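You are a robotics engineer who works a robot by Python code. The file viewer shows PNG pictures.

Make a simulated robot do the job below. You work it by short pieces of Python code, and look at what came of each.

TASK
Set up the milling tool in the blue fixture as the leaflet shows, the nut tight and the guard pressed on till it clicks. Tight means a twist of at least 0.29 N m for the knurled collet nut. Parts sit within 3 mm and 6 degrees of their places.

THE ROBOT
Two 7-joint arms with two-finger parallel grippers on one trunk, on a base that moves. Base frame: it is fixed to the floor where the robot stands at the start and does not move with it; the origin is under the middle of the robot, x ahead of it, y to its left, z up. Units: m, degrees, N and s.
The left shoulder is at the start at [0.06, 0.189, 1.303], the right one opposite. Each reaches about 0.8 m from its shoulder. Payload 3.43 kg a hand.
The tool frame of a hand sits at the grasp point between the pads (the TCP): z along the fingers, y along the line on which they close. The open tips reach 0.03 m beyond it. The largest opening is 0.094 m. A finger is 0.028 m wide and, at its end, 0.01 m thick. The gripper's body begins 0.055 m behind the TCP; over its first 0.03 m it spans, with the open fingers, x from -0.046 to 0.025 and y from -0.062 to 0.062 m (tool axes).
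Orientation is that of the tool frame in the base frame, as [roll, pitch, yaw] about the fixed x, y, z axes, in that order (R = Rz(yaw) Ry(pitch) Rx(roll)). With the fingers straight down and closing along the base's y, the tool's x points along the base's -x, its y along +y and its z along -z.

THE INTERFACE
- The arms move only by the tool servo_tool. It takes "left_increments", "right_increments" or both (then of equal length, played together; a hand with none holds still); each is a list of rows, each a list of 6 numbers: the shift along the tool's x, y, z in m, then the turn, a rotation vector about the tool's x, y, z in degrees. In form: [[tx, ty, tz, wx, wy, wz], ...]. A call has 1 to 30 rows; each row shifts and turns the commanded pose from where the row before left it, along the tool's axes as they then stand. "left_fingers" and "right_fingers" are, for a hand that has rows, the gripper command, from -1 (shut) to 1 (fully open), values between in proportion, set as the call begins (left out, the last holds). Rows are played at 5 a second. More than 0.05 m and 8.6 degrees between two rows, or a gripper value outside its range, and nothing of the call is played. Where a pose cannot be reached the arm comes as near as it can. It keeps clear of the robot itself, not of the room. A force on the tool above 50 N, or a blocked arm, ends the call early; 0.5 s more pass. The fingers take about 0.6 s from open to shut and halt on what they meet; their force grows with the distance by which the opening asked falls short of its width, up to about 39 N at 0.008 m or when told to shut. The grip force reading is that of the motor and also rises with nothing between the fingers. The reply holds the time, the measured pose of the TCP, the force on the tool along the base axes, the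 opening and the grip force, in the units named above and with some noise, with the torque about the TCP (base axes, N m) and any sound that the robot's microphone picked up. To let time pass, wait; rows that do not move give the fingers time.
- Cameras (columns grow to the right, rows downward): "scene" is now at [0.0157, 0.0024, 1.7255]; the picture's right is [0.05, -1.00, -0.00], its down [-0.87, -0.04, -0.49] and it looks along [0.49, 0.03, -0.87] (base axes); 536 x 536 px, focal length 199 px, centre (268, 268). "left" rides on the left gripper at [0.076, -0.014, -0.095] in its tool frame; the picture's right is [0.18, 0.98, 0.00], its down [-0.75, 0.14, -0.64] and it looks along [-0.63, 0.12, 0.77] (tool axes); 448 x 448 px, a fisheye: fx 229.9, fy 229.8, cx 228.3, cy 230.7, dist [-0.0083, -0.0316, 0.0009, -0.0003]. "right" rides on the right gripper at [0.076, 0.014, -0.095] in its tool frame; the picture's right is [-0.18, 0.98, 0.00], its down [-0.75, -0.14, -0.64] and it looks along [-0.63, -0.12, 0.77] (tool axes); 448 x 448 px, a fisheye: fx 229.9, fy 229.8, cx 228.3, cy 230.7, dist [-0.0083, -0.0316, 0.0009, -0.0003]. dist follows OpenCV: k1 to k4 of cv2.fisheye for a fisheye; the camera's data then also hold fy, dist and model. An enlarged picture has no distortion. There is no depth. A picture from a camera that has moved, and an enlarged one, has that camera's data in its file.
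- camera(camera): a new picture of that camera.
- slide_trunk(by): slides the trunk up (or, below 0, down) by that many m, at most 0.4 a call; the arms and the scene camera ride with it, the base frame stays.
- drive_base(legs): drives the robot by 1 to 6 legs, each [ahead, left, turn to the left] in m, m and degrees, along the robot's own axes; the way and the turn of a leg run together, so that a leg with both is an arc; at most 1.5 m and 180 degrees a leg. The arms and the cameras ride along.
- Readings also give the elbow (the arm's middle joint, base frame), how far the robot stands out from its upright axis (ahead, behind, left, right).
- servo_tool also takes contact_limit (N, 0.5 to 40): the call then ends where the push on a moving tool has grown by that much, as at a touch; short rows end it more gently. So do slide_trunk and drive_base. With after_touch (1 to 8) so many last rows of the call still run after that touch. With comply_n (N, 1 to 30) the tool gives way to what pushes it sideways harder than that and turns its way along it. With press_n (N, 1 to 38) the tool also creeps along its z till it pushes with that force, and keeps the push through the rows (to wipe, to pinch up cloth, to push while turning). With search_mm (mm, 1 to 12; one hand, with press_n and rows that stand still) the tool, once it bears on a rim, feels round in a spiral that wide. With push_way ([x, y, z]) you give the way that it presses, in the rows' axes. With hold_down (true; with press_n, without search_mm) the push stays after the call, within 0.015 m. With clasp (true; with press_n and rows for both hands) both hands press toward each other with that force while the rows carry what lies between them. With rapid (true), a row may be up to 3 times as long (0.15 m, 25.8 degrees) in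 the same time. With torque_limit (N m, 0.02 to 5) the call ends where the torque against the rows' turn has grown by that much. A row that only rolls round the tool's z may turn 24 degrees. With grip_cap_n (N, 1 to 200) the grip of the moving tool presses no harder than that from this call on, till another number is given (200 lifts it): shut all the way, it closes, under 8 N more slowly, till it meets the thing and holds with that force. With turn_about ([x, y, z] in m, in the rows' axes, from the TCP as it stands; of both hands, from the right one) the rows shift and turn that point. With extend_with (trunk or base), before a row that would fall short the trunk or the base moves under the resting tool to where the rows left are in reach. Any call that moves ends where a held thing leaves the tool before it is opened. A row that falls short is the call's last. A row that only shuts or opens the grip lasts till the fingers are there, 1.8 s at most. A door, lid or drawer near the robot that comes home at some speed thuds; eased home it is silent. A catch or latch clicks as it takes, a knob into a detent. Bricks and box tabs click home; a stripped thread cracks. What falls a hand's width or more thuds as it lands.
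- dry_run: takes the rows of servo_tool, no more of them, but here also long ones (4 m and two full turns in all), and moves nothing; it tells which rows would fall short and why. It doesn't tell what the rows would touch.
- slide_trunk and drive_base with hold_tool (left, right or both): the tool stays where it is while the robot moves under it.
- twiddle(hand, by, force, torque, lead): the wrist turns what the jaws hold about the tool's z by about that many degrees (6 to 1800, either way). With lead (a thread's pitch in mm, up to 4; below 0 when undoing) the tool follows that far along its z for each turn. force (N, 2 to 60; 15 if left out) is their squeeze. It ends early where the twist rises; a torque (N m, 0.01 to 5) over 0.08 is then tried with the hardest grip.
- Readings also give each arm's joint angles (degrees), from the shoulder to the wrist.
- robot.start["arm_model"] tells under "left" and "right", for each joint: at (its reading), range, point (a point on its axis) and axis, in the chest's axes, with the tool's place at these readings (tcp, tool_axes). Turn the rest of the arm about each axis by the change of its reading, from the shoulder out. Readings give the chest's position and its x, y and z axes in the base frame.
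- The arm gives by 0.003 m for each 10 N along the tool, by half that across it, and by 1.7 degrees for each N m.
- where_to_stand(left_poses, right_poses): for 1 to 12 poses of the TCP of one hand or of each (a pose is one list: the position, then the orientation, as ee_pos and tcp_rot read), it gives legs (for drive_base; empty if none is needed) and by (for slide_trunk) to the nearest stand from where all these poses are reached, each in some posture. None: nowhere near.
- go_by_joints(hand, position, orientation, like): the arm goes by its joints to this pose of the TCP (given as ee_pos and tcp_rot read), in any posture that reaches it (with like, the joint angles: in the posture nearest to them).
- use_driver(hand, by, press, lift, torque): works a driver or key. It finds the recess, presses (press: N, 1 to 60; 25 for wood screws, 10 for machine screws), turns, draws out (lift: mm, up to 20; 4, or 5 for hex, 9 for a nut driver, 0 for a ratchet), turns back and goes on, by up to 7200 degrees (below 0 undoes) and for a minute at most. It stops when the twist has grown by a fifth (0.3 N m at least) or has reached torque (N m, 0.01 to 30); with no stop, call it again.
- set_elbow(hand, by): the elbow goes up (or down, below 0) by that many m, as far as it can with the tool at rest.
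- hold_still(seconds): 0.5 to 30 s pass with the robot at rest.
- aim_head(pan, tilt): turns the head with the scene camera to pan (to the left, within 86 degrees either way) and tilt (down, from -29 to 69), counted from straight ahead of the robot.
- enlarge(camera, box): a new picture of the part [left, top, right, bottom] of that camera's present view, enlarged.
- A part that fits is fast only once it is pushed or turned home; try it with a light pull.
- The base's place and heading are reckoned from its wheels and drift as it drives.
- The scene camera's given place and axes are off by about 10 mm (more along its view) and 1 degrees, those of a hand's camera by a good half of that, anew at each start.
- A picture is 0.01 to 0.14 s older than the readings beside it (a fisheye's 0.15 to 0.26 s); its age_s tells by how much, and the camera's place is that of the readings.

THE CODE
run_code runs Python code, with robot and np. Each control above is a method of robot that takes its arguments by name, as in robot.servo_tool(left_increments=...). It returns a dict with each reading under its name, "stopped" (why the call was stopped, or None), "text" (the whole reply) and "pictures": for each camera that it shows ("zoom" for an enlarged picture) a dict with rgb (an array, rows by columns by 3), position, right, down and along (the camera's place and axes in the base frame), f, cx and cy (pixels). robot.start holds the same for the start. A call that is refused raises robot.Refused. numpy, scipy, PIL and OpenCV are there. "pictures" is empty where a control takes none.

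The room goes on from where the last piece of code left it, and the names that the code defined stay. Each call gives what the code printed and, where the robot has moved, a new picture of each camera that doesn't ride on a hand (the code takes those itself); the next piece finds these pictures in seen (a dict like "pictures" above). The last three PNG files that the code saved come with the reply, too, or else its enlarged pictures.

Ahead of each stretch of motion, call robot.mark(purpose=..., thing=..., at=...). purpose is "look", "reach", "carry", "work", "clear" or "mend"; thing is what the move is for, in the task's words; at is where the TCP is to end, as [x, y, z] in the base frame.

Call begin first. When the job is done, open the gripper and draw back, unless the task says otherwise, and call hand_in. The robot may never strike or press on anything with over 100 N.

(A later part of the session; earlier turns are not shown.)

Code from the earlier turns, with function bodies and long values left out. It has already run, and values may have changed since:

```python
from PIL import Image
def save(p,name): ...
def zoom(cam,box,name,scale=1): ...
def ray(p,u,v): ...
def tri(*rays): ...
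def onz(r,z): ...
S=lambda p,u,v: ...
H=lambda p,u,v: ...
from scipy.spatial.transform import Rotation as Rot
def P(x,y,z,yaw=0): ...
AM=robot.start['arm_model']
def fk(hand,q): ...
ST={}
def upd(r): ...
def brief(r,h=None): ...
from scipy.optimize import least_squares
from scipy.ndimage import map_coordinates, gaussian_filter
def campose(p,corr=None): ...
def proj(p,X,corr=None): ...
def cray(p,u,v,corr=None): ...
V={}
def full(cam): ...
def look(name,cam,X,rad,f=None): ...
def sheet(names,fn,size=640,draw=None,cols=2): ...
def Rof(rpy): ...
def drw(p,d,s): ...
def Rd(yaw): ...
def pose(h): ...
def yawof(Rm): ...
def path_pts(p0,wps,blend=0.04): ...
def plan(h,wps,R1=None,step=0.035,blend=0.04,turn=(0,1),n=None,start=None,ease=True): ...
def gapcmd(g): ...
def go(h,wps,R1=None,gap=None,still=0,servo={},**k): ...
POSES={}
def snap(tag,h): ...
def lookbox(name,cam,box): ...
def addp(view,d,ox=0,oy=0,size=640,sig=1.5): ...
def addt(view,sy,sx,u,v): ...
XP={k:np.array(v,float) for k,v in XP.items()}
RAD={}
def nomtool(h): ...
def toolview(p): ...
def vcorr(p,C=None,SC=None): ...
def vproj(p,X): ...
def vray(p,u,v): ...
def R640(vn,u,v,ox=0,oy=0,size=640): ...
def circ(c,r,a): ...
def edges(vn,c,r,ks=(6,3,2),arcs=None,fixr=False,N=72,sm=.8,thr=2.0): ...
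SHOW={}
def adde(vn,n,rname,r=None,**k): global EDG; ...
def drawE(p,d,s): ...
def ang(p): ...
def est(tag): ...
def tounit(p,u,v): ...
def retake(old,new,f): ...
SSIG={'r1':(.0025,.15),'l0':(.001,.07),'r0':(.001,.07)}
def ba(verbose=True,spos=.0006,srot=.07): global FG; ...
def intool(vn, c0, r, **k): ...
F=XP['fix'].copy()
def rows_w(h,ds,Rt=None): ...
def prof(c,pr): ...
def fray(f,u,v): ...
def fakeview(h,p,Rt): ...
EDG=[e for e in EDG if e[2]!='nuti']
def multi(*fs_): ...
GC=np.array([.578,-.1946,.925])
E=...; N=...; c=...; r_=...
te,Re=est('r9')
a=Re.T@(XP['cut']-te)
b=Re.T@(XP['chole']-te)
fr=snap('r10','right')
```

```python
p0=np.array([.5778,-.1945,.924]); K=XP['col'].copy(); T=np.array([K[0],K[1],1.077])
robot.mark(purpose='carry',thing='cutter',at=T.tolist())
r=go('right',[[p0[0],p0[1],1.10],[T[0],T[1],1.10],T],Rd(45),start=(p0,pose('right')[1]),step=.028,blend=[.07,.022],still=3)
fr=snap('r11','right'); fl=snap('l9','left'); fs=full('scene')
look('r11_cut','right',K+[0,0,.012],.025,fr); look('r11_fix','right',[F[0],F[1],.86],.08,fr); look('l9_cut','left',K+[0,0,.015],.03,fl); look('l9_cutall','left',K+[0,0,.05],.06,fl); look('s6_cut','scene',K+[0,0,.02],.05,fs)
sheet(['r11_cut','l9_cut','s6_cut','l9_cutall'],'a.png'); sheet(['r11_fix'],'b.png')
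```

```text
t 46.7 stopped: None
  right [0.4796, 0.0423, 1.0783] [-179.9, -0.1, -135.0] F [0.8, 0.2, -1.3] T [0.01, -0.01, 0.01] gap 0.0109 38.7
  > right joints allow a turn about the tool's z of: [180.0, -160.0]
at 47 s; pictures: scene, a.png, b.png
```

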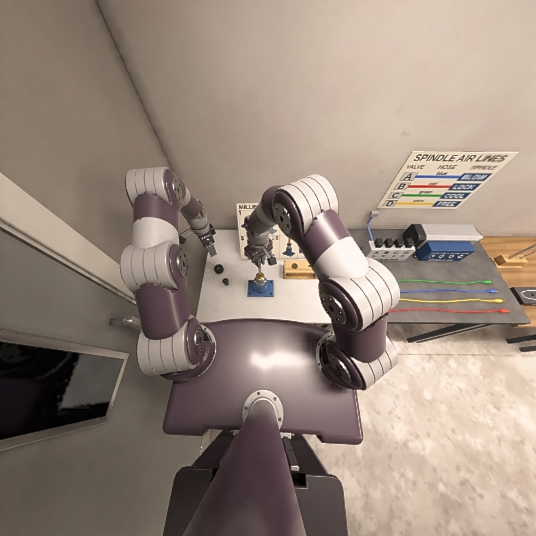

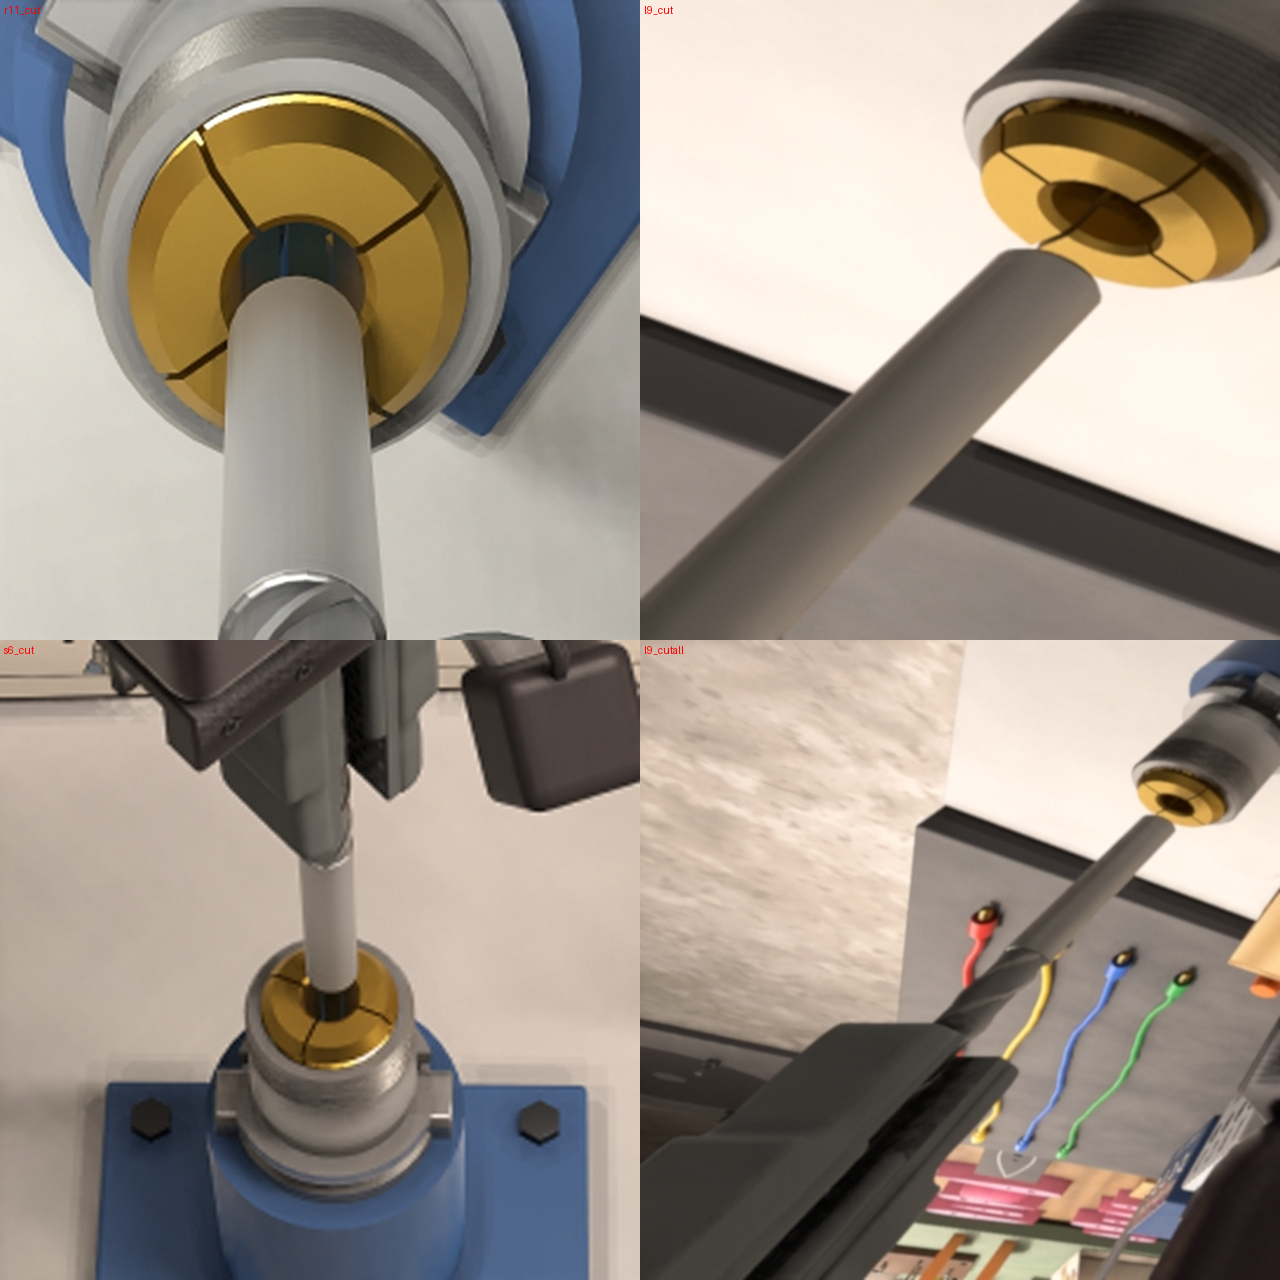

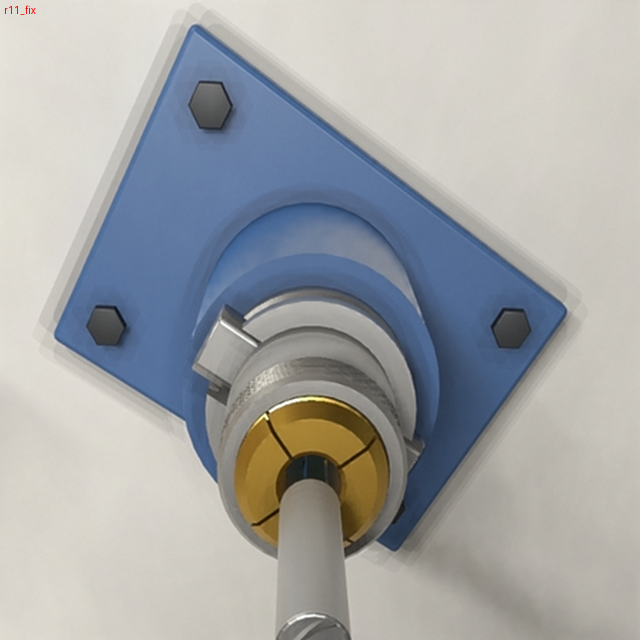

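```python
addp('r11_fix',dict(bNR=(209,105),bFR=(106,327),bNL=(509,329)),sig=2)
addp('s6_cut',dict(bFL=(151,1118),bFR=(539,1122)),oy=640)
adde('r11_cut','col','brasso',ks=(14,4,2),arcs=[(100,350)])
adde('l9_cut','col','brasso',ks=(6,3,2))
adde('s6_cut','col','brasso',ks=(3,2,2),arcs=[(60,300)])
ba(verbose=['col','seat'])
def sil_edges(vn,A,dv,r,z0,z1,k,n=30,sm=.8):
    p=V[vn];img=np.dstack([gaussian_filter(p['rgb'][:,:,i].astype(float),sm) for i in range(3)]);W=img.shape[1]
    t,Rc=campose(p,vcorr(p));out=[]
    zs=np.linspace(z0,z1,n);Cc=A+np.outer(zs-A[2],dv);u=dv/np.linalg.norm(dv)
    w=(t-A)-u*((t-A)@u);D=np.linalg.norm(w);w/=D;sd=np.cross(u,w)
    for sg in(1,-1):
        Pp=Cc+r*(sg*sd*np.sqrt(1-(r/D)**2)+w*r/D);uv=vproj(p,Pp);tg=uv[-1]-uv[0];nn=np.array([tg[1],-tg[0]]);nn/=np.linalg.norm(nn)
        s=np.arange(-k-1,k+1.01,.25);pts=uv[:,None]+s[None,:,None]*nn
        pr_=np.stack([map_coordinates(img[:,:,i],[pts[...,1],pts[...,0]],order=3,mode='nearest') for i in range(3)],-1)
        g=np.linalg.norm(pr_[:,8:]-pr_[:,:-8],axis=2);ss=s[4:-4];j=g.argmax(1)
        ok=(j>0)&(j<len(ss)-1)&(g.max(1)>6)&(uv.min(1)>3)&(uv.max(1)<W-3)
        out.append((uv+ss[j][:,None]*nn)[ok])
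    return np.vstack(out)
def fitcyl(views,A,r,ks=(12,5,3),dv=None):
    A=np.array(A,float);dv=np.array([0,0,1.]) if dv is None else dv
    for k in ks:
        D=[]
        for vn,z0,z1 in views:
            p=V[vn];kk=max(2,k*min(1,p['f']/np.linalg.norm(p['position']-A)/6000))
            E=sil_edges(vn,A,dv,r,z0,z1,kk);t,Rc=campose(p,vcorr(p));SHOW[vn]=E
            D.append((t,np.c_[(E[:,0]-p['cx'])/p['f'],(E[:,1]-p['cy'])/p['f'],np.ones(len(E))]@Rc.T,np.linalg.norm(t-A)/p['f']))
        def f(x,sep=False):
            a=np.r_[x[:2],A[2]];u=np.r_[x[2:4],1];o=[]
            for t,d,px in D:
                n=np.cross(d,u);n/=np.linalg.norm(n,axis=1)[:,None];o.append((np.abs(n@(t-a))-x[4])/px)
            return o if sep else np.concatenate(o)
        o=least_squares(f,np.r_[A[:2],dv[:2],r],x_scale=[.001,.001,.01,.01,.001],loss='cauchy',f_scale=.6);A[:2]=o.x[:2];dv=np.r_[o.x[2:4],1];r=o.x[4]
    print('axis',A,'lean deg',np.degrees(dv[:2]).round(2),'r',round(r*1000,2),[(len(e),round(float(np.median(np.abs(e))),2)) for e in f(o.x,True)])
    return A,dv,r
def drawS(p,d,s):
    for u,v in (SHOW.get(p['name'],np.zeros((0,2)))+.5)*s: d.ellipse([u-1,v-1,u+1,v+1],fill=(255,0,0))
K=XP['col'].copy()
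A,dv,rc=fitcyl([('r11_cut',.961,1.005),('l9_cut',.961,1.0),('l9_cutall',.961,1.01),('s6_cut',.961,1.005)],[K[0],K[1],.958],.0058)
print('tip - collet',(A-K)*1000)
sheet(['r11_cut','l9_cut','s6_cut','l9_cutall'],'a.png',draw=multi(drawS,drawE,prof(A,[(rc,0)])))
```

```text
r11_cut brasso d [ 1.1 -0.8] r 13.47 46 / 50
l9_cut brasso d [0.6 2.4] r 13.37 63 / 72
s6_cut brasso d [0.1 0.2] r 13.44 42 / 48
cost 296.5 n 2557 worst [('l9_cut', 'brasso', 7.7), ('r0_fix', 'fixi', 2.6), ('l9_col', 'brassi', 2.5), ('r0_fix', 'kL', 2.3), ('r1_fix', 'nut', 2.3)]
  seat [0.4795 0.0439 0.9415] [0.4 0.3 1.1]
  col [0.479  0.0435 0.9483] [0.4 0.3 1.1]
 rad {'fixo': 31.89, 'fixi': 17.42, 'holdi': 16.16, 'brassi': 7.25, 'nutt': 22.11, 'brasso': 13.51, 'chole': 6.85} fg [0.0138 0.0301 0.001 ]
  left [-2.7 -6.3 -3.4] [-0.18  0.06  0.11] sd [0.2 0.7 1. ] [0.1  0.08 0.06]
  right [-3.  -2.6  0.6] [ 0.34 -0.74 -0.03] sd [0.2 0.6 0.9] [0.08 0.07 0.06]
  scene [  8.9   4.8 -10.8] [-0.32  0.51  0.09] sd [1.7 1.8 1.6] [0.11 0.11 0.08]
 stops {'l0': [-0.7, -0.7, 2.0], 'l2': [0.5, -0.2, -0.2], 'l4': [0.1, 0.2, 0.1], 'l7': [0.6, 0.7, 0.5], 'l9': [-0.4, -0.6, -0.3], 'r0': [-0.1, 0.1, 2.1], 'r1': [-0.0, -1.9, 0.4], 'r11': [0.9, -0.3, -0.2], 'r3': [-0.4, -0.2, -1.3], 'r5': [-0.2, 0.2, -0.9], 'r8': [0.1, 0.1, 0.3], 'r9': [-0.8, -0.3, -0.1], 's0': [0.1, 0.1, -0.0], 's4': [-0.0, -0.2, -0.1], 's5': [-0.0, 0.1, 0.0], 's6': [-0.0, 0.0, -0.0]}
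axis [0.4799 0.0436 0.958 ] lean deg [-0.46 -0.36] r 5.98 [(59, 0.18), (59, 0.24), (55, 0.26), (8, 1.65)]
tip - collet [0.8589 0.0849 9.7312]
at 47 s; pictures: a.png
```

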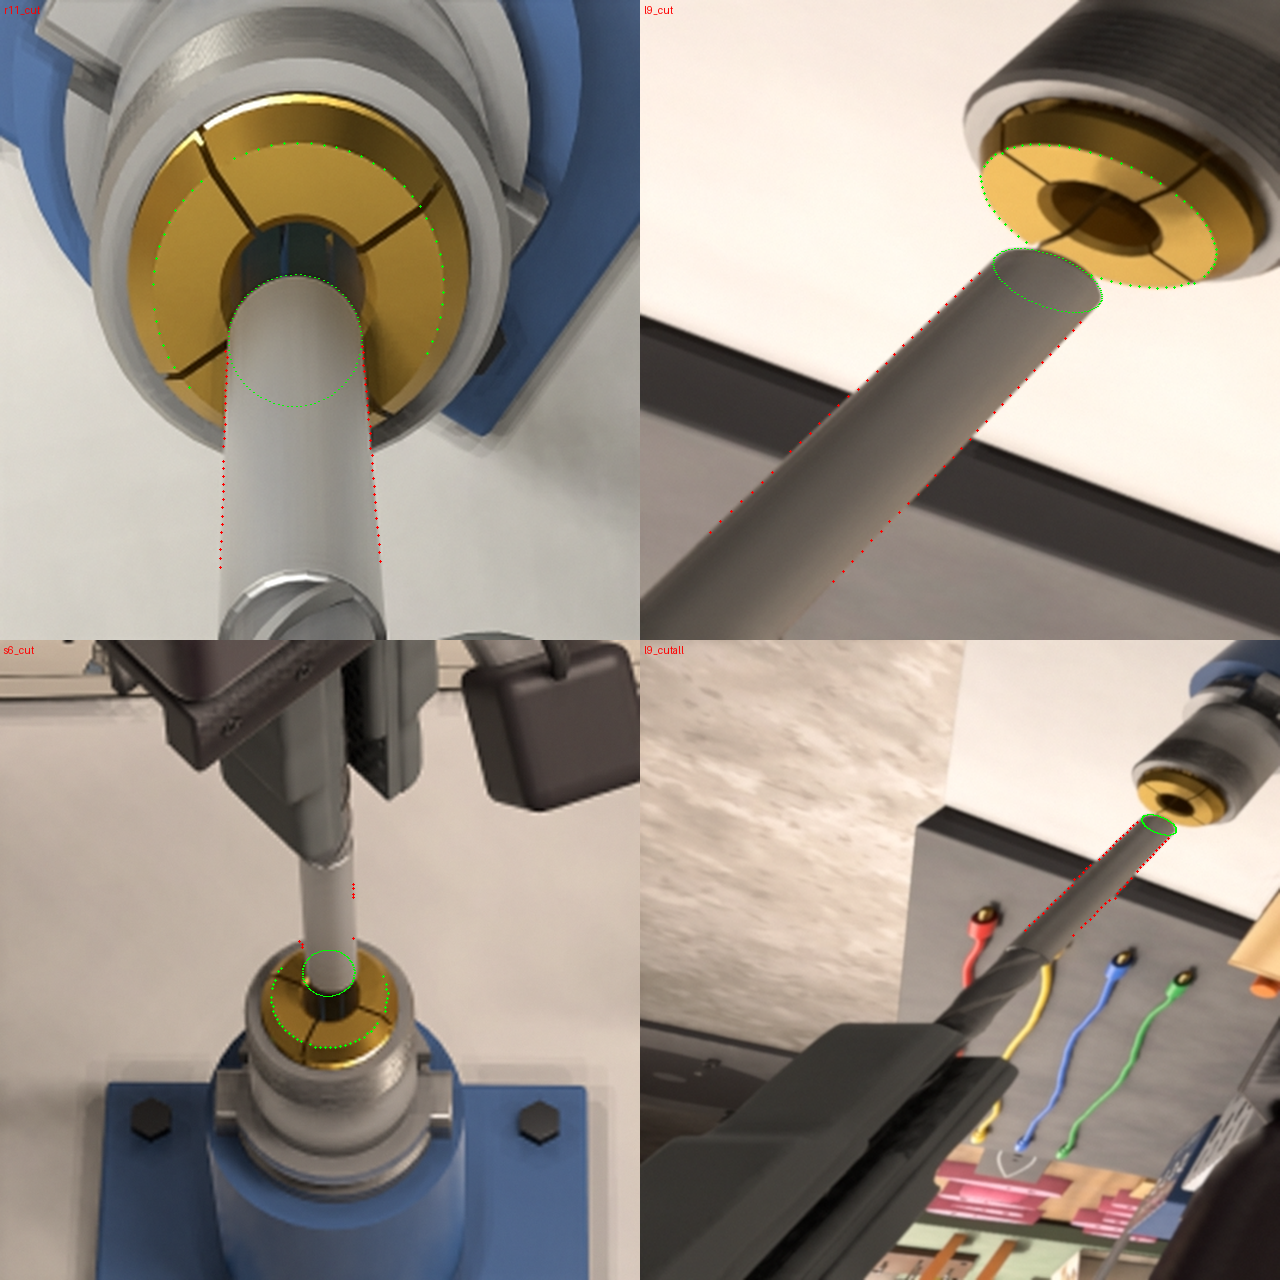

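```python
for n in('l9_cut','l9_cutall'): V[n]['stop']='l10'
SSIG['l10']=(.001,.1); POSES['l10']=POSES['l9']
ba(verbose=['col','seat'])
K=XP['col'].copy()
A,dv,rc=fitcyl([('r11_cut',.961,1.005),('l9_cut',.961,1.0),('l9_cutall',.961,1.01)],[K[0],K[1],.958],.006)
print('tip - collet',(A-K)*1000)
for vn in('r11_cut','l9_cut','s6_cut'):
    az=np.degrees(np.arctan2(*(V[vn]['position']-A)[1::-1]))
    c,r_,E,N=edges(vn,A,.0059,ks=(6,3,2),arcs=[(az-70,az+70)],fixr=True); print(vn,((c-K)*1000).round(2),len(E))
    c,r_,E,N=edges(vn,K,.00724,ks=(3,2),arcs=[(az-80,az+80)],fixr=True); print('   bore',((c-K)*1000).round(2),len(E))
print(est('r11')[0])
```

```text
cost 136.8 n 2563 worst [('r0_fix', 'fixi', 2.6), ('r0_fix', 'kL', 2.3), ('r1_fix', 'nut', 2.3), ('r0_fix', 'fixo', 1.9), ('r1_fix', 'fixo', 1.9)]
  seat [0.4796 0.0439 0.9418] [0.4 0.3 1.1]
  col [0.479  0.0434 0.9487] [0.4 0.3 1.1]
 rad {'fixo': 31.89, 'fixi': 17.42, 'holdi': 16.16, 'brassi': 7.24, 'nutt': 22.07, 'brasso': 13.47, 'chole': 6.85} fg [0.0138 0.0299 0.0009]
  left [-2.5 -6.3 -3.5] [-0.23  0.01  0.09] sd [0.2 0.7 1. ] [0.09 0.08 0.06]
  right [-2.9 -2.4  0.5] [ 0.34 -0.75 -0.02] sd [0.2 0.6 0.9] [0.08 0.07 0.06]
  scene [  8.8   4.6 -10.9] [-0.32  0.52  0.1 ] sd [1.7 1.8 1.6] [0.11 0.11 0.08]
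 stops {'l0': [-0.7, -0.8, 2.0], 'l10': [-0.6, -0.2, -0.6], 'l2': [0.5, -0.1, -0.0], 'l4': [0.0, 0.3, 0.2], 'l7': [0.7, 0.8, 0.4], 'l9': [-0.2, -0.9, 0.0], 'r0': [-0.0, 0.2, 2.0], 'r1': [-0.1, -1.8, 0.3], 'r11': [0.8, -0.3, -0.1], 'r3': [-0.5, -0.1, -1.4], 'r5': [-0.2, 0.3, -1.0], 'r8': [0.2, 0.2, 0.1], 'r9': [-0.7, -0.3, -0.1], 's0': [0.1, 0.1, -0.0], 's4': [-0.1, -0.1, -0.1], 's5': [0.0, 0.0, 0.0], 's6': [0.0, 0.0, -0.0]}
axis [0.4797 0.0433 0.958 ] lean deg [-0.51 -0.4 ] r 5.95 [(59, 0.21), (59, 0.28), (56, 0.15)]
tip - collet [ 0.6377 -0.0662  9.277 ]
r11_cut [1.   0.24 9.28] 28
   bore [-0.02 -0.01  0.  ] 30
l9_cut [ 0.69 -1.96  9.28] 19
   bore [-0.02 -0.2   0.  ] 32
s6_cut [ 2.04 -0.7   9.28] 28
   bore [ 0.25 -0.02  0.  ] 31
[0.4793 0.0429 1.0771]
at 47 s; pictures: none, as the robot has not moved
```

```python
Rt=pose('right')[1]
rv=np.degrees(np.array([dv[1],-dv[0],0])); sh=np.r_[-(A-K)[:2]-dv[:2]*.119,0]
rows=[list(Rt.T@(sh/2+[0,0,-.002]))+list(Rt.T@rv/2)]*2
Rt2=Rot.from_rotvec(np.radians(rv)).as_matrix()@Rt
rows+=rows_w('right',[[0,0,-.003]]*4+[[0,0,-.005]]*6+[[0,0,-.002]]*5,Rt2)
rows=[[float(x) for x in r_] for r_ in rows]
robot.mark(purpose='carry',thing='cutter',at=[.4795,.0438,1.027])
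r=brief(robot.servo_tool(right_increments=rows,contact_limit=6),'right')
fl=snap('l11','left'); look('l11_cut','left',K+[0,0,.015],.04,fl); fr=snap('r12','right'); look('r12_cut','right',K+[0,0,.012],.025,fr)
sheet(['l11_cut','r12_cut'],'a.png')
```

```text
t 50.5 stopped: stopped in row 17 (right hand): the force on the tool changed by as much as was asked; the commanded pose now lies on the row's line, as far along as the tool got
  right [0.4798, 0.0435, 1.0272] [179.7, -0.6, -135.1] F [0.0, -0.4, 0.3] T [0.01, 0.03, -0.02] gap 0.0109 38.8
  > right joints allow a turn about the tool's z of: [180.0, -160.0]
  > stopped in row 17 (right hand): the force on the tool changed by as much as was asked; the commanded pose now lies on the row's line, as far along as the tool got
at 51 s; pictures: scene, a.png
```

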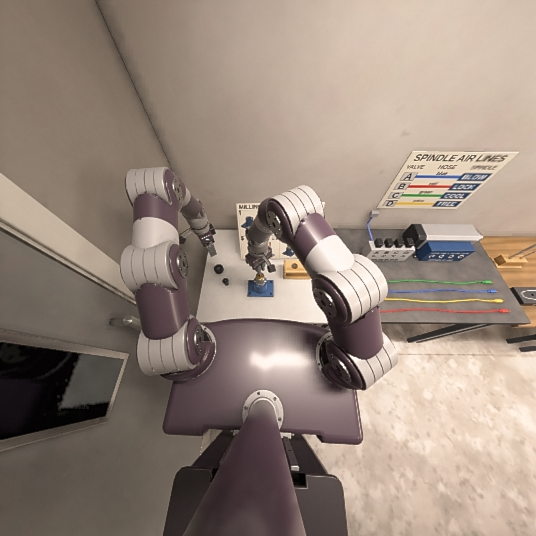

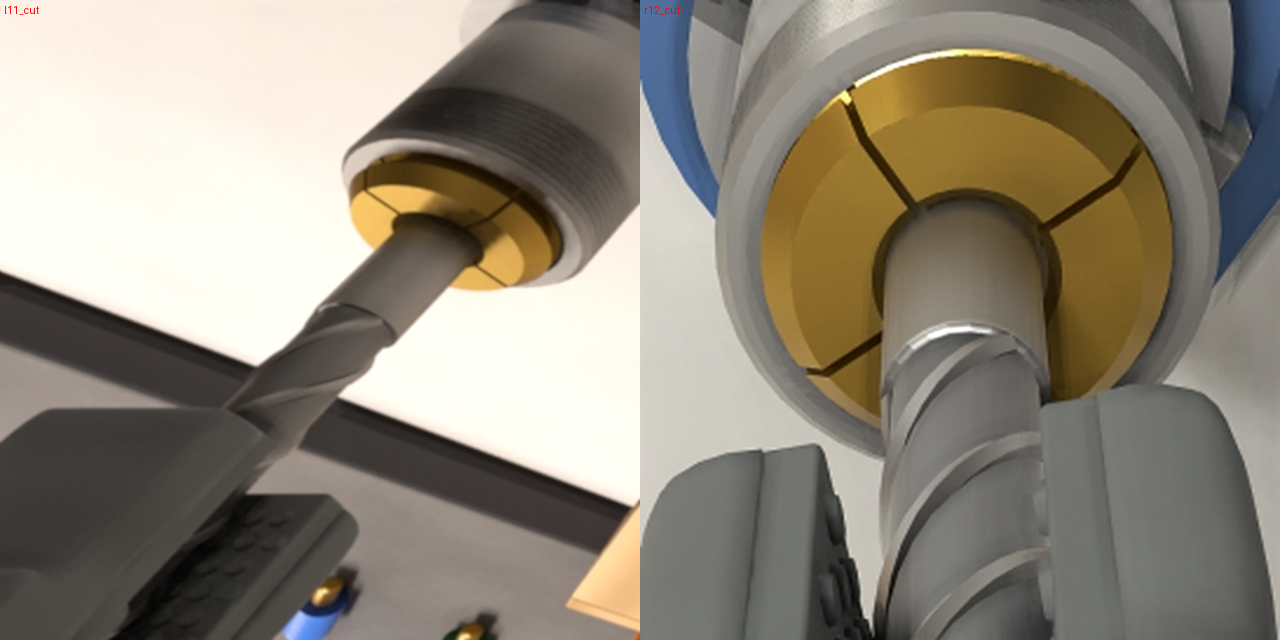

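```python
GD=XP['guard'].copy()
for yaw in(45,55,65):
    f=fakeview('right',[GD[0],GD[1],1.085],Rd(yaw)); print(yaw,proj(f,[[F[0],F[1],.94],[F[0],F[1],.98],[F[0],F[1],1.04],[F[0],F[1],1.07]]).round().tolist())
robot.mark(purpose='clear',thing='cutter',at=[GD[0],GD[1],1.085])
p0,Rt=pose('right')
rows=[[0]*6]*2+plan('right',[[p0[0],p0[1],1.105],[GD[0],GD[1],1.085]],Rd(52),start=(p0,Rt),step=.035,blend=.028,turn=(.2,1))+[[0]*6]*2
r=brief(robot.servo_tool(right_increments=rows,right_fingers=gapcmd(.042)),'right')
fl=snap('l12','left'); fr=snap('r13','right'); fs=full('scene')
look('l12_cut','left',K+[0,0,.045],.06,fl); look('l12_nut','left',XP['nut']-[0,0,.01],.04,fl);  look('s7_cut','scene',K+[0,0,.02],.08,fs); look('r13_cut','right',K+[0,0,.04],.06,fr); look('r13_guard','right',GD-[0,0,.03],.04,fr)
sheet(['l12_cut','l12_nut','s7_cut','r13_cut'],'a.png')
Image.fromarray(fr['rgb']).resize((896,896),Image.LANCZOS).save('b.png')
```

```text
45 [[416.0, 219.0], [428.0, 234.0], [445.0, 260.0], [453.0, 275.0]]
55 [[398.0, 242.0], [408.0, 258.0], [422.0, 286.0], [429.0, 301.0]]
65 [[376.0, 262.0], [384.0, 279.0], [396.0, 307.0], [402.0, 322.0]]
t 55.1 stopped: None
  right [0.5798, -0.264, 1.0869] [-179.9, -0.2, -127.6] F [-0.2, -0.3, -0.4] T [-0.02, 0.0, 0.0] gap 0.0421 0.0
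  > right joints allow a turn about the tool's z of: [230.0, -110.0]
at 55 s; pictures: scene, a.png, b.png
```

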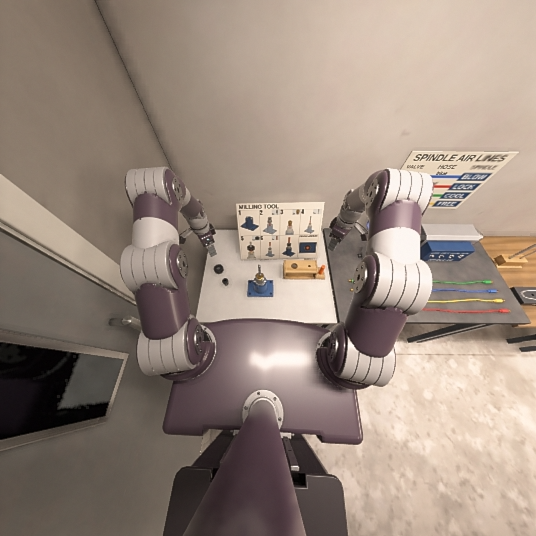

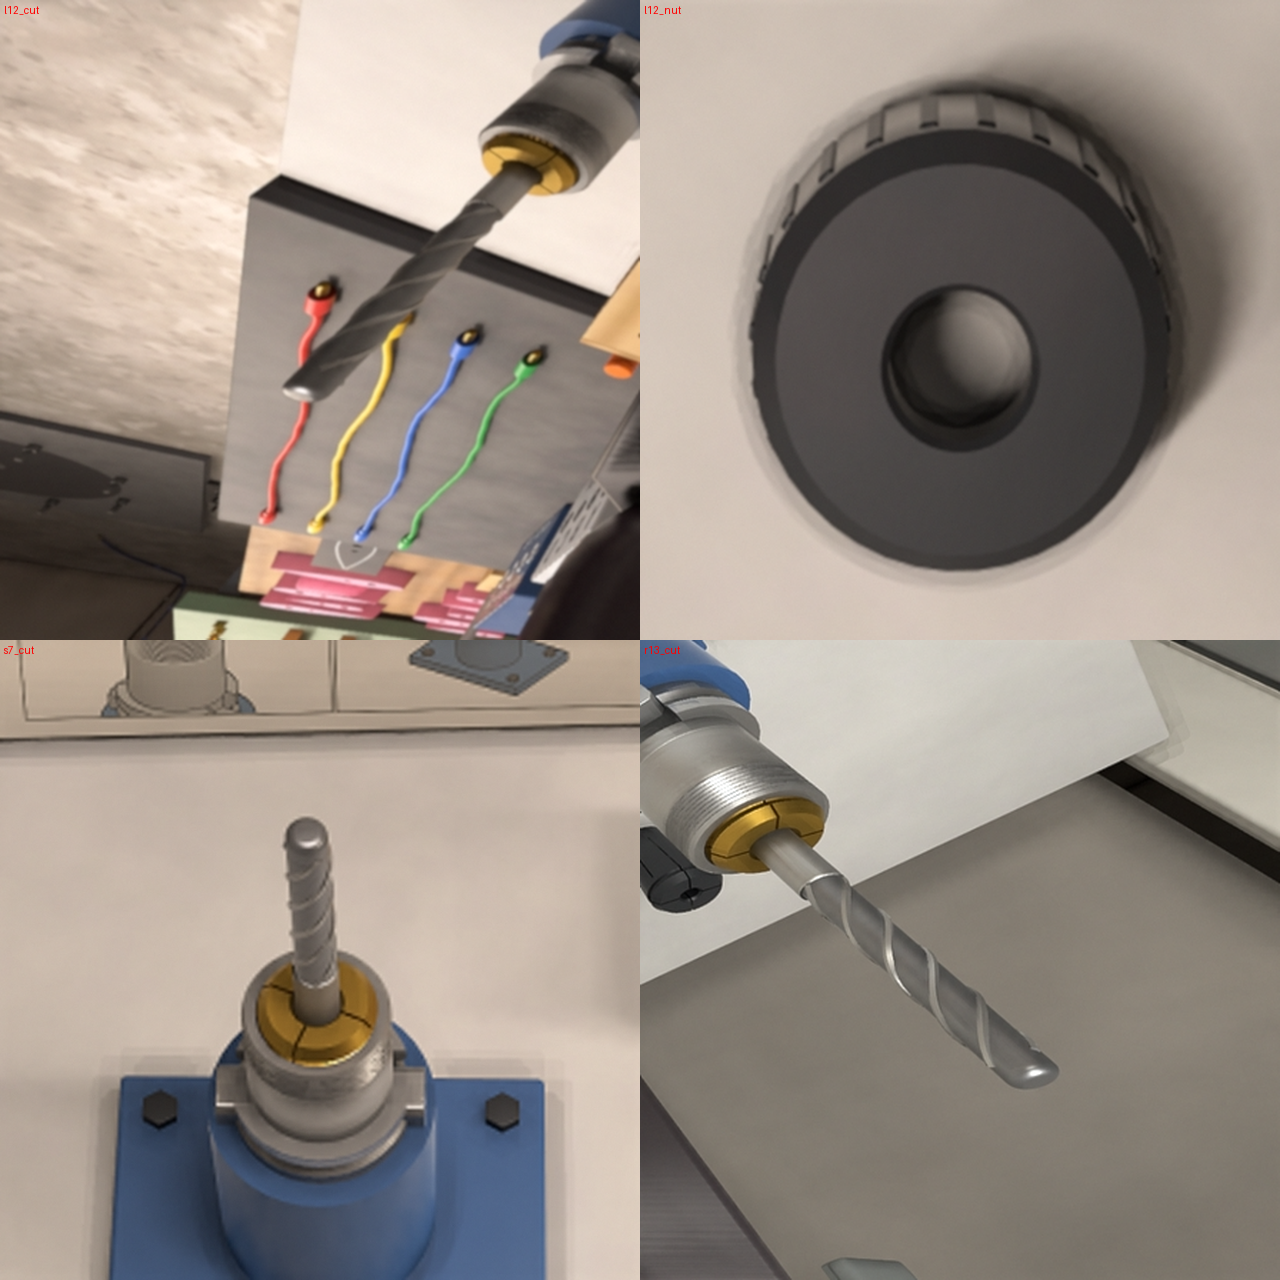

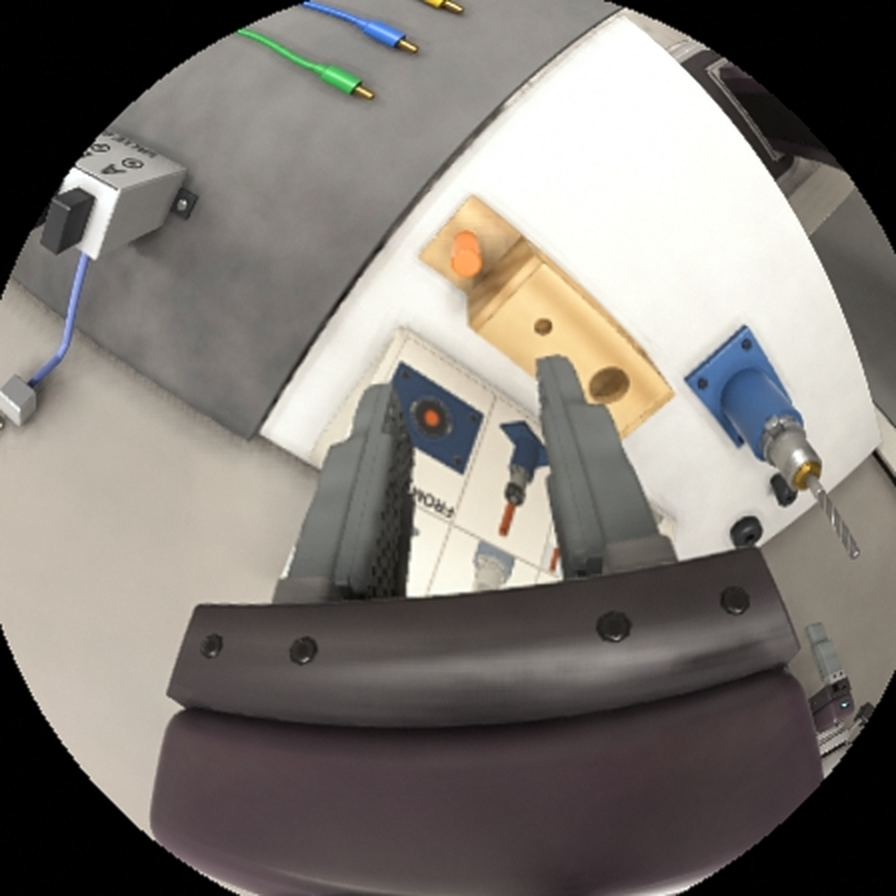

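```python
SSIG['l12']=(.001,.1)
adde('l12_cut','col','brasso',ks=(3,2,2),arcs=[(-10,200)]); adde('r13_cut','col','brasso',ks=(6,3,2),arcs=[(160,380)]); adde('s7_cut','col','brasso',ks=(3,2,2),arcs=[(60,300)])
adde('l12_nut','nut','nutt',ks=(10,4,2))
addp('s7_cut',dict(bFL=(159,1108),bFR=(502,1110)),oy=640)
XP['ctop']=np.array([K[0],K[1],1.0385])
addp('l12_cut',dict(ctop=(300,394)),sig=2); addp('s7_cut',dict(ctop=(306,832)),oy=640,sig=2); addp('r13_cut',dict(ctop=(1035,1077)),ox=640,oy=640,sig=2)
addp('r13_cut',dict(black=(690,894)),ox=640,oy=640,sig=2)
ba(verbose=['col','seat','ctop','nut'])
lookbox('r13_leaf','right',[235,205,285,275]); lookbox('s7_leaf','scene',[278,238,300,260]); lookbox('s7_leaf5','scene',[238,238,260,260]); lookbox('r13_left','right',[385,300,448,385])
sheet(['r13_leaf','s7_leaf','s7_leaf5','r13_left'],'a.png')
NN=XP['nut']
sheet(['l12_nut','l2_nut'],'b.png',draw=prof(NN,[(.0092,0),(.0082,-.001),(.0082,-.004),(.025,-.003),(.025,-.024)]))
```

```text
l12_cut brasso d [-0.3  1.1] r 13.41 35 / 42
r13_cut brasso d [1.6 1.2] r 13.46 34 / 44
s7_cut brasso d [-0.6 -0.1] r 13.48 41 / 48
l12_nut nutt d [ 0.5 -0.6] r 21.99 72 / 72
cost 152.4 n 2775 worst [('r0_fix', 'fixi', 2.6), ('r1_fix', 'nut', 2.4), ('r0_fix', 'kL', 2.3), ('r0_fix', 'fixo', 1.9), ('r1_fix', 'fixo', 1.9)]
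  nut [0.5761 0.2717 0.8228] [0.5 0.4 1.2]
  seat [0.4796 0.044  0.9418] [0.4 0.3 1.1]
  col [0.4791 0.0435 0.9487] [0.4 0.3 1.1]
  ctop [0.479  0.0431 1.0375] [0.5 0.6 1.1]
 rad {'fixo': 31.88, 'fixi': 17.41, 'holdi': 16.16, 'brassi': 7.23, 'nutt': 22.03, 'brasso': 13.48, 'chole': 6.85} fg [0.0138 0.0299 0.0009]
  left [-2.5 -6.2 -3.4] [-0.19  0.01  0.06] sd [0.2 0.7 1. ] [0.09 0.08 0.06]
  right [-3.  -2.3  0.5] [ 0.38 -0.72 -0.06] sd [0.2 0.6 0.9] [0.08 0.07 0.06]
  scene [  8.5   4.1 -10.6] [-0.35  0.54  0.09] sd [1.7 1.7 1.6] [0.11 0.1  0.08]
 stops {'l0': [-0.7, -0.7, 2.1], 'l10': [-0.5, -0.3, -0.6], 'l12': [0.2, 0.2, -0.6], 'l2': [0.4, -0.1, 0.0], 'l4': [0.0, 0.3, 0.1], 'l7': [0.7, 0.9, 0.5], 'l9': [-0.2, -1.0, 0.3], 'r0': [0.1, 0.4, 2.3], 'r1': [0.0, -1.7, 0.5], 'r11': [0.9, -0.2, -0.1], 'r13': [0.2, -0.6, -0.5], 'r3': [-0.4, -0.0, -1.3], 'r5': [-0.3, 0.3, -0.9], 'r8': [0.1, 0.3, 0.3], 'r9': [-0.8, -0.2, -0.0], 's0': [0.1, 0.1, -0.0], 's4': [-0.0, -0.1, -0.1], 's5': [-0.0, 0.1, 0.1], 's6': [0.0, 0.1, -0.0], 's7': [-0.0, -0.2, 0.0]}
at 55 s; pictures: a.png, b.png
```

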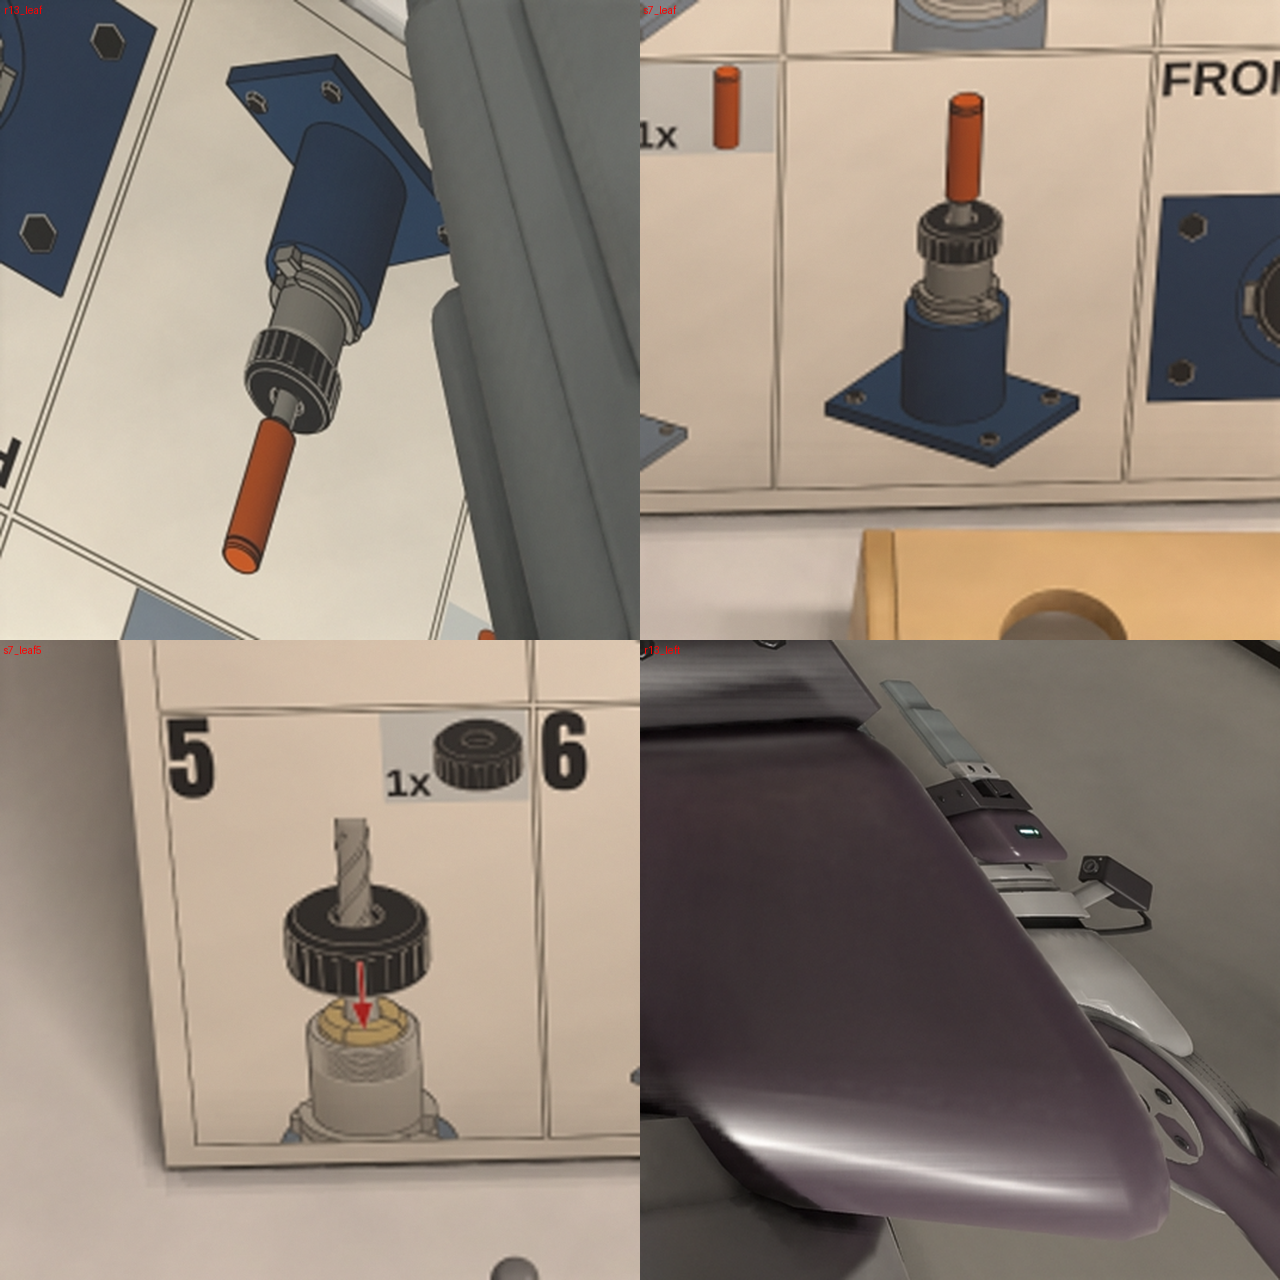

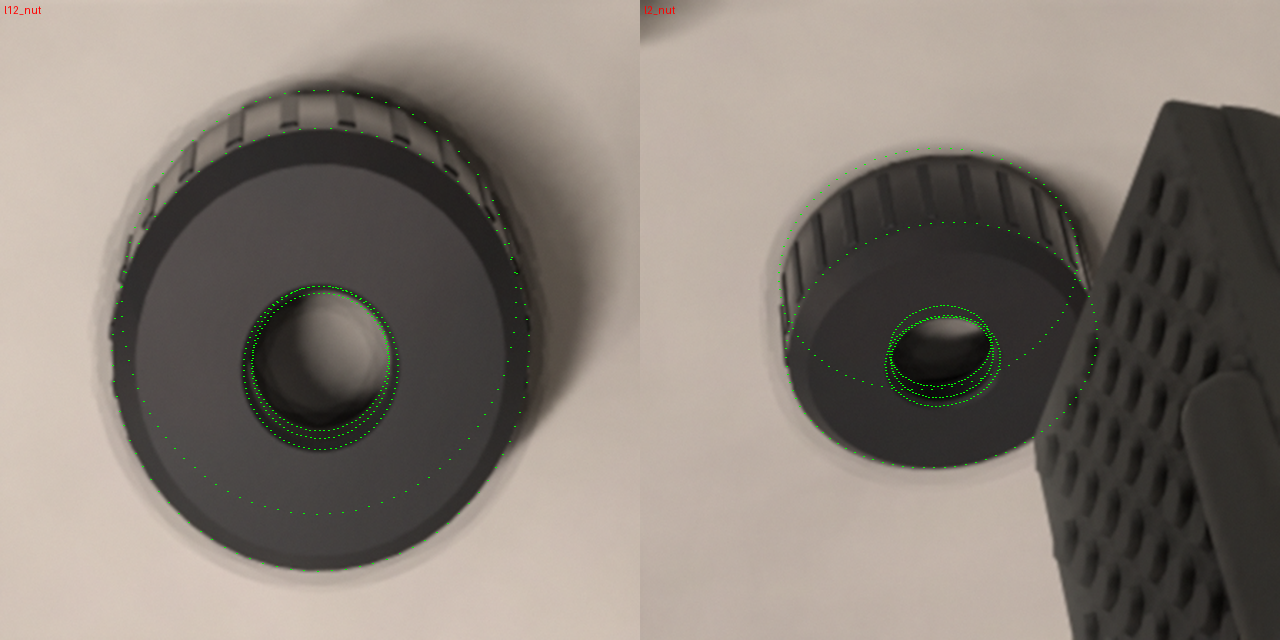

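```python
TH=25.
def Rtilt(yaw,th=TH):
    # world up in the tool frame = (sin th,0,-cos th)
    for s in(1,-1):
        Rm=Rd(yaw)@Rot.from_euler('y',s*th,degrees=True).as_matrix()
        if (Rm.T@[0,0,1])[0]*np.sign(th)>=0: return Rm
def tcp_for(P_,Rm,x0=0): return np.array(P_)-Rm@np.array([x0,0,.03])
CH=np.array(ST['chest position']); CA=np.array(ST['chest axes']).T
def ik(h,p,Rm,q0,w=1e-3):
    lo,hi=np.array(AM[h]['range']).T
    def f(q):
        a,b=fk(h,q); return np.r_[(CH+CA@a-p)*100,np.degrees(Rot.from_matrix(Rm.T@CA@b).as_rotvec())*.2,(q-q0)*w*np.array([1,3,3,3,1,1,1])]
    o=least_squares(f,np.clip(q0,lo+2.1,hi-2.1),bounds=(lo+2,hi-2)); return o.x,np.linalg.norm(o.fun[:6])
print(Rot.from_matrix(Rtilt(0)).as_euler('xyz',degrees=True), ST['left_joint angles'])
for h,q00 in(('left',[-23,35,25,105,0,15,0]),('right',[-30,40,25,95,0,20,0])):
  print(h)
  for sgn in(1,-1):
    y0=-23 if h=='left' else 34; q=np.array(q00,float)
    for yaw in range(y0,y0+sgn*215,sgn*5):
        Rm=Rtilt(yaw); q,e=ik(h,tcp_for([K[0],K[1],.94],Rm),Rm,q)
        if (yaw-y0)%30==0: print(yaw,q.round(),round(e,2))
```

```text
[180. -25. 180.] [10.6, 50.8, 10.8, 87.1, 0.3, 31.0, -65.9]
left
-23 [-23.  75.  -8.  84.  -0.  53.   0.] 0.13
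7 [-17.  76. -12.  89.  13.  51.  14.] 0.0
37 [-12.  72. -10.  97.  29.  41.  23.] 0.0
67 [ -8.  67.  -6. 108.  55.  30.  22.] 0.0
97 [ -8.  63.  -2. 118. 103.  25.   3.] 0.0
127 [-13.  61.   1. 125. 149.  31.  -9.] 0.0
157 [-22.   6.  93.  64. 162.   8.  17.] 0.4
187 [-33.  10.  90.  62.  85. -16. 133.] 0.0
-23 [-23.  75.  -8.  84.  -0.  53.   0.] 0.13
-53 [-29.  76. -12.  89. -13.  51. -14.] 0.0
-83 [-34.  72. -10.  97. -29.  41. -23.] 0.0
-113 [-38.  67.  -6. 108. -55.  30. -22.] 0.0
-143 [ -38.   63.   -2.  118. -102.   25.   -3.] 0.0
-173 [ -33.   61.    1.  125. -148.   31.    9.] 0.0
-203 [ -24.    6.   93.   64. -162.    8.  -17.] 0.38
-233 [ -13.   10.   90.   62.  -84.  -16. -133.] 0.0
right
34 [-34.  78. -12.  80.  -0.  53.  -0.] 1.15
64 [-39.  79. -12.  81. -13.  53. -16.] 0.7
94 [-44.  77. -11.  86. -26.  48. -29.] 0.0
124 [-47.  71.  -8.  98. -47.  34. -34.] 0.0
154 [-47.  65.  -4. 110. -88.  24. -21.] 0.0
184 [ -42.   62.   -0.  118. -141.   25.   -1.] 0.0
214 [ -34.   11.   93.   52. -162.    1.  -18.] 0.1
244 [ -25.   17.   87.   53. -104.  -16. -111.] 0.0
34 [-34.  78. -12.  80.  -0.  53.  -0.] 1.15
4 [-28.  79. -12.  81.  12.  53.  15.] 0.72
-26 [-23.  77. -11.  86.  25.  48.  29.] 0.0
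-56 [-20.  71.  -8.  98.  46.  35.  34.] 0.0
-86 [-20.  65.  -4. 110.  87.  24.  21.] 0.0
-116 [-25.  62.  -0. 118. 140.  25.   1.] 0.0
-146 [-33.  11.  93.  52. 162.   1.  17.] 0.04
-176 [-42.  17.  86.  54. 102. -16. 112.] 0.0
at 55 s; pictures: none, as the robot has not moved
```

```python
TH=23.; X0=.002
def Rt_(yaw): return Rtilt(yaw,TH)
def gp(P_,yaw): Rm=Rt_(yaw); return tcp_for(P_,Rm,X0),Rm
def rows_from(poses):
    out=[]
    for (p0,Ra),(p1,Rb) in zip(poses[:-1],poses[1:]):
        out.append([float(x) for x in np.r_[Ra.T@(p1-p0),np.degrees(Rot.from_matrix(Ra.T@Rb).as_rotvec())]])
    return out
NN=XP['nut']; AX=np.array([.4793,.0436])
def at(z): return [AX[0],AX[1],z]
for yp,yl in((-75,-75),(-90,-80)):
    ps=[pose('left'),gp([NN[0],NN[1],.87],yp),gp([NN[0],NN[1],.807],yp),gp([NN[0],NN[1],.9],yp),gp([.51,.13,1.06],yl),gp(at(1.06),yl),gp(at(1.0),yl),gp(at(.95),yl)]
    ps+=[gp(at(.95),y) for y in np.linspace(yl,-178,5)[1:]]
    print(yp,yl,robot.dry_run(left_increments=rows_from(ps))['text'])
    ps+=[gp(at(.945),y) for y in np.linspace(-178,130,15)[1:]]
    print('   long',robot.dry_run(left_increments=rows_from(ps))['text'])
q=np.array(ST['left_joint angles'],float)
for p_,R_ in ps[1:]:
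    q,e=ik('left',p_,R_,q); print(q.round(),round(e,2))
```

```text
-75 -75 every row is in reach
   long every row is in reach
-90 -80 every row is in reach
   long every row is in reach
[ -2.  73.  13.  73. -49.  31. -44.] 0.0
[ -2.  86.  10.  62. -48.  32. -44.] 0.0
[ -2.  68.  12.  77. -48.  32. -45.] 0.0
[-21.  42.  11.  96. -27.  47. -37.] 0.0
[-33.  44.  10.  93. -21.  51. -30.] 0.0
[-33.  52.  12.  90. -24.  45. -27.] 0.0
[-33.  59.  12.  86. -25.  42. -25.] 0.0
[-36.  55.  15.  93. -42.  33. -29.] 0.0
[-37.  51.  19. 101. -70.  25. -23.] 0.0
[ -36.   46.   24.  107. -112.   22.   -7.] 0.0
[ -31.   44.   27.  112. -150.   25.    3.] 0.0
[ -35.   47.   24.  107. -117.   22.   -4.] 0.0
[-37.  51.  20. 102. -79.  23. -19.] 0.0
[-37.  54.  17.  95. -50.  30. -28.] 0.0
[-35.  58.  14.  88. -32.  38. -27.] 0.0
[-32.  62.  11.  82. -19.  45. -21.] 0.0
[-28.  64.  10.  78.  -9.  51. -11.] 0.0
[-23.  65.   9.  76.  -0.  53.  -0.] 0.0
[-19.  65.   9.  77.   8.  51.  10.] 0.0
[-15.  62.  11.  81.  18.  46.  20.] 0.0
[-11.  59.  13.  87.  30.  39.  27.] 0.0
[-9. 55. 16. 94. 48. 30. 28.] 0.0
[ -9.  51.  20. 101.  76.  24.  21.] 0.0
[-10.  47.  24. 107. 114.  22.   5.] 0.0
[-15.  45.  27. 111. 148.  25.  -4.] 0.0
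at 55 s; pictures: scene
```

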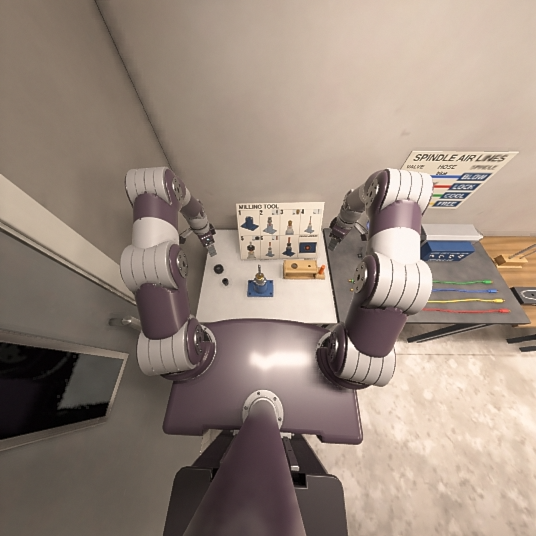

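```python
print('leaflet corner',onz(fray(POSES['l9'][3],212,204),.799))
YP=-75; te,Re=est('l12')
pg,Rg=gp([NN[0],NN[1],.8115],YP)
robot.mark(purpose='reach',thing='knurled collet nut',at=pg.tolist())
r=go('left',[pg+[0,0,.07],pg],Rg,start=(te,Re),step=.03,blend=.03,turn=(0,.7),still=3)
fl=snap('l13','left'); look('l13_nut','left',NN-[0,0,.005],.036,fl)
c,r_,E,N=edges('l13_nut',NN,RAD['nutt'],ks=(16,5,2)); print((c-NN)*1000,r_,len(E))
t,_=campose(V['l13_nut']); cc=t+(c-t)*RAD['nutt']/r_; te,Re=est('l13'); print('nut top, by size',cc,'crossing',te+Re@[X0,0,.03],'diff',(cc-(te+Re@[X0,0,.03]))*1000, 'up in tool',Re.T@[0,0,1])
sheet(['l13_nut'],'a.png',draw=prof(c,[(r_,0)]))
```

```text
leaflet corner [0.6482 0.1585 0.799 ]
t 57.6 stopped: None
  left [0.5812, 0.2593, 0.8369] [179.8, -22.8, 105.1] F [-1.1, -0.7, 0.0] T [0.02, -0.03, -0.01] gap 0.0682 0.1
  > left joints allow a turn about the tool's z of: [130.0, -220.0]
[-0.1723 -0.6529  0.    ] 0.02306841189523936 27
nut top, by size [0.5748 0.272  0.8288] crossing [0.5768 0.2717 0.8116] diff [-1.9658  0.3053 17.2016] up in tool [ 0.3877  0.0045 -0.9218]
at 58 s; pictures: scene, a.png
```

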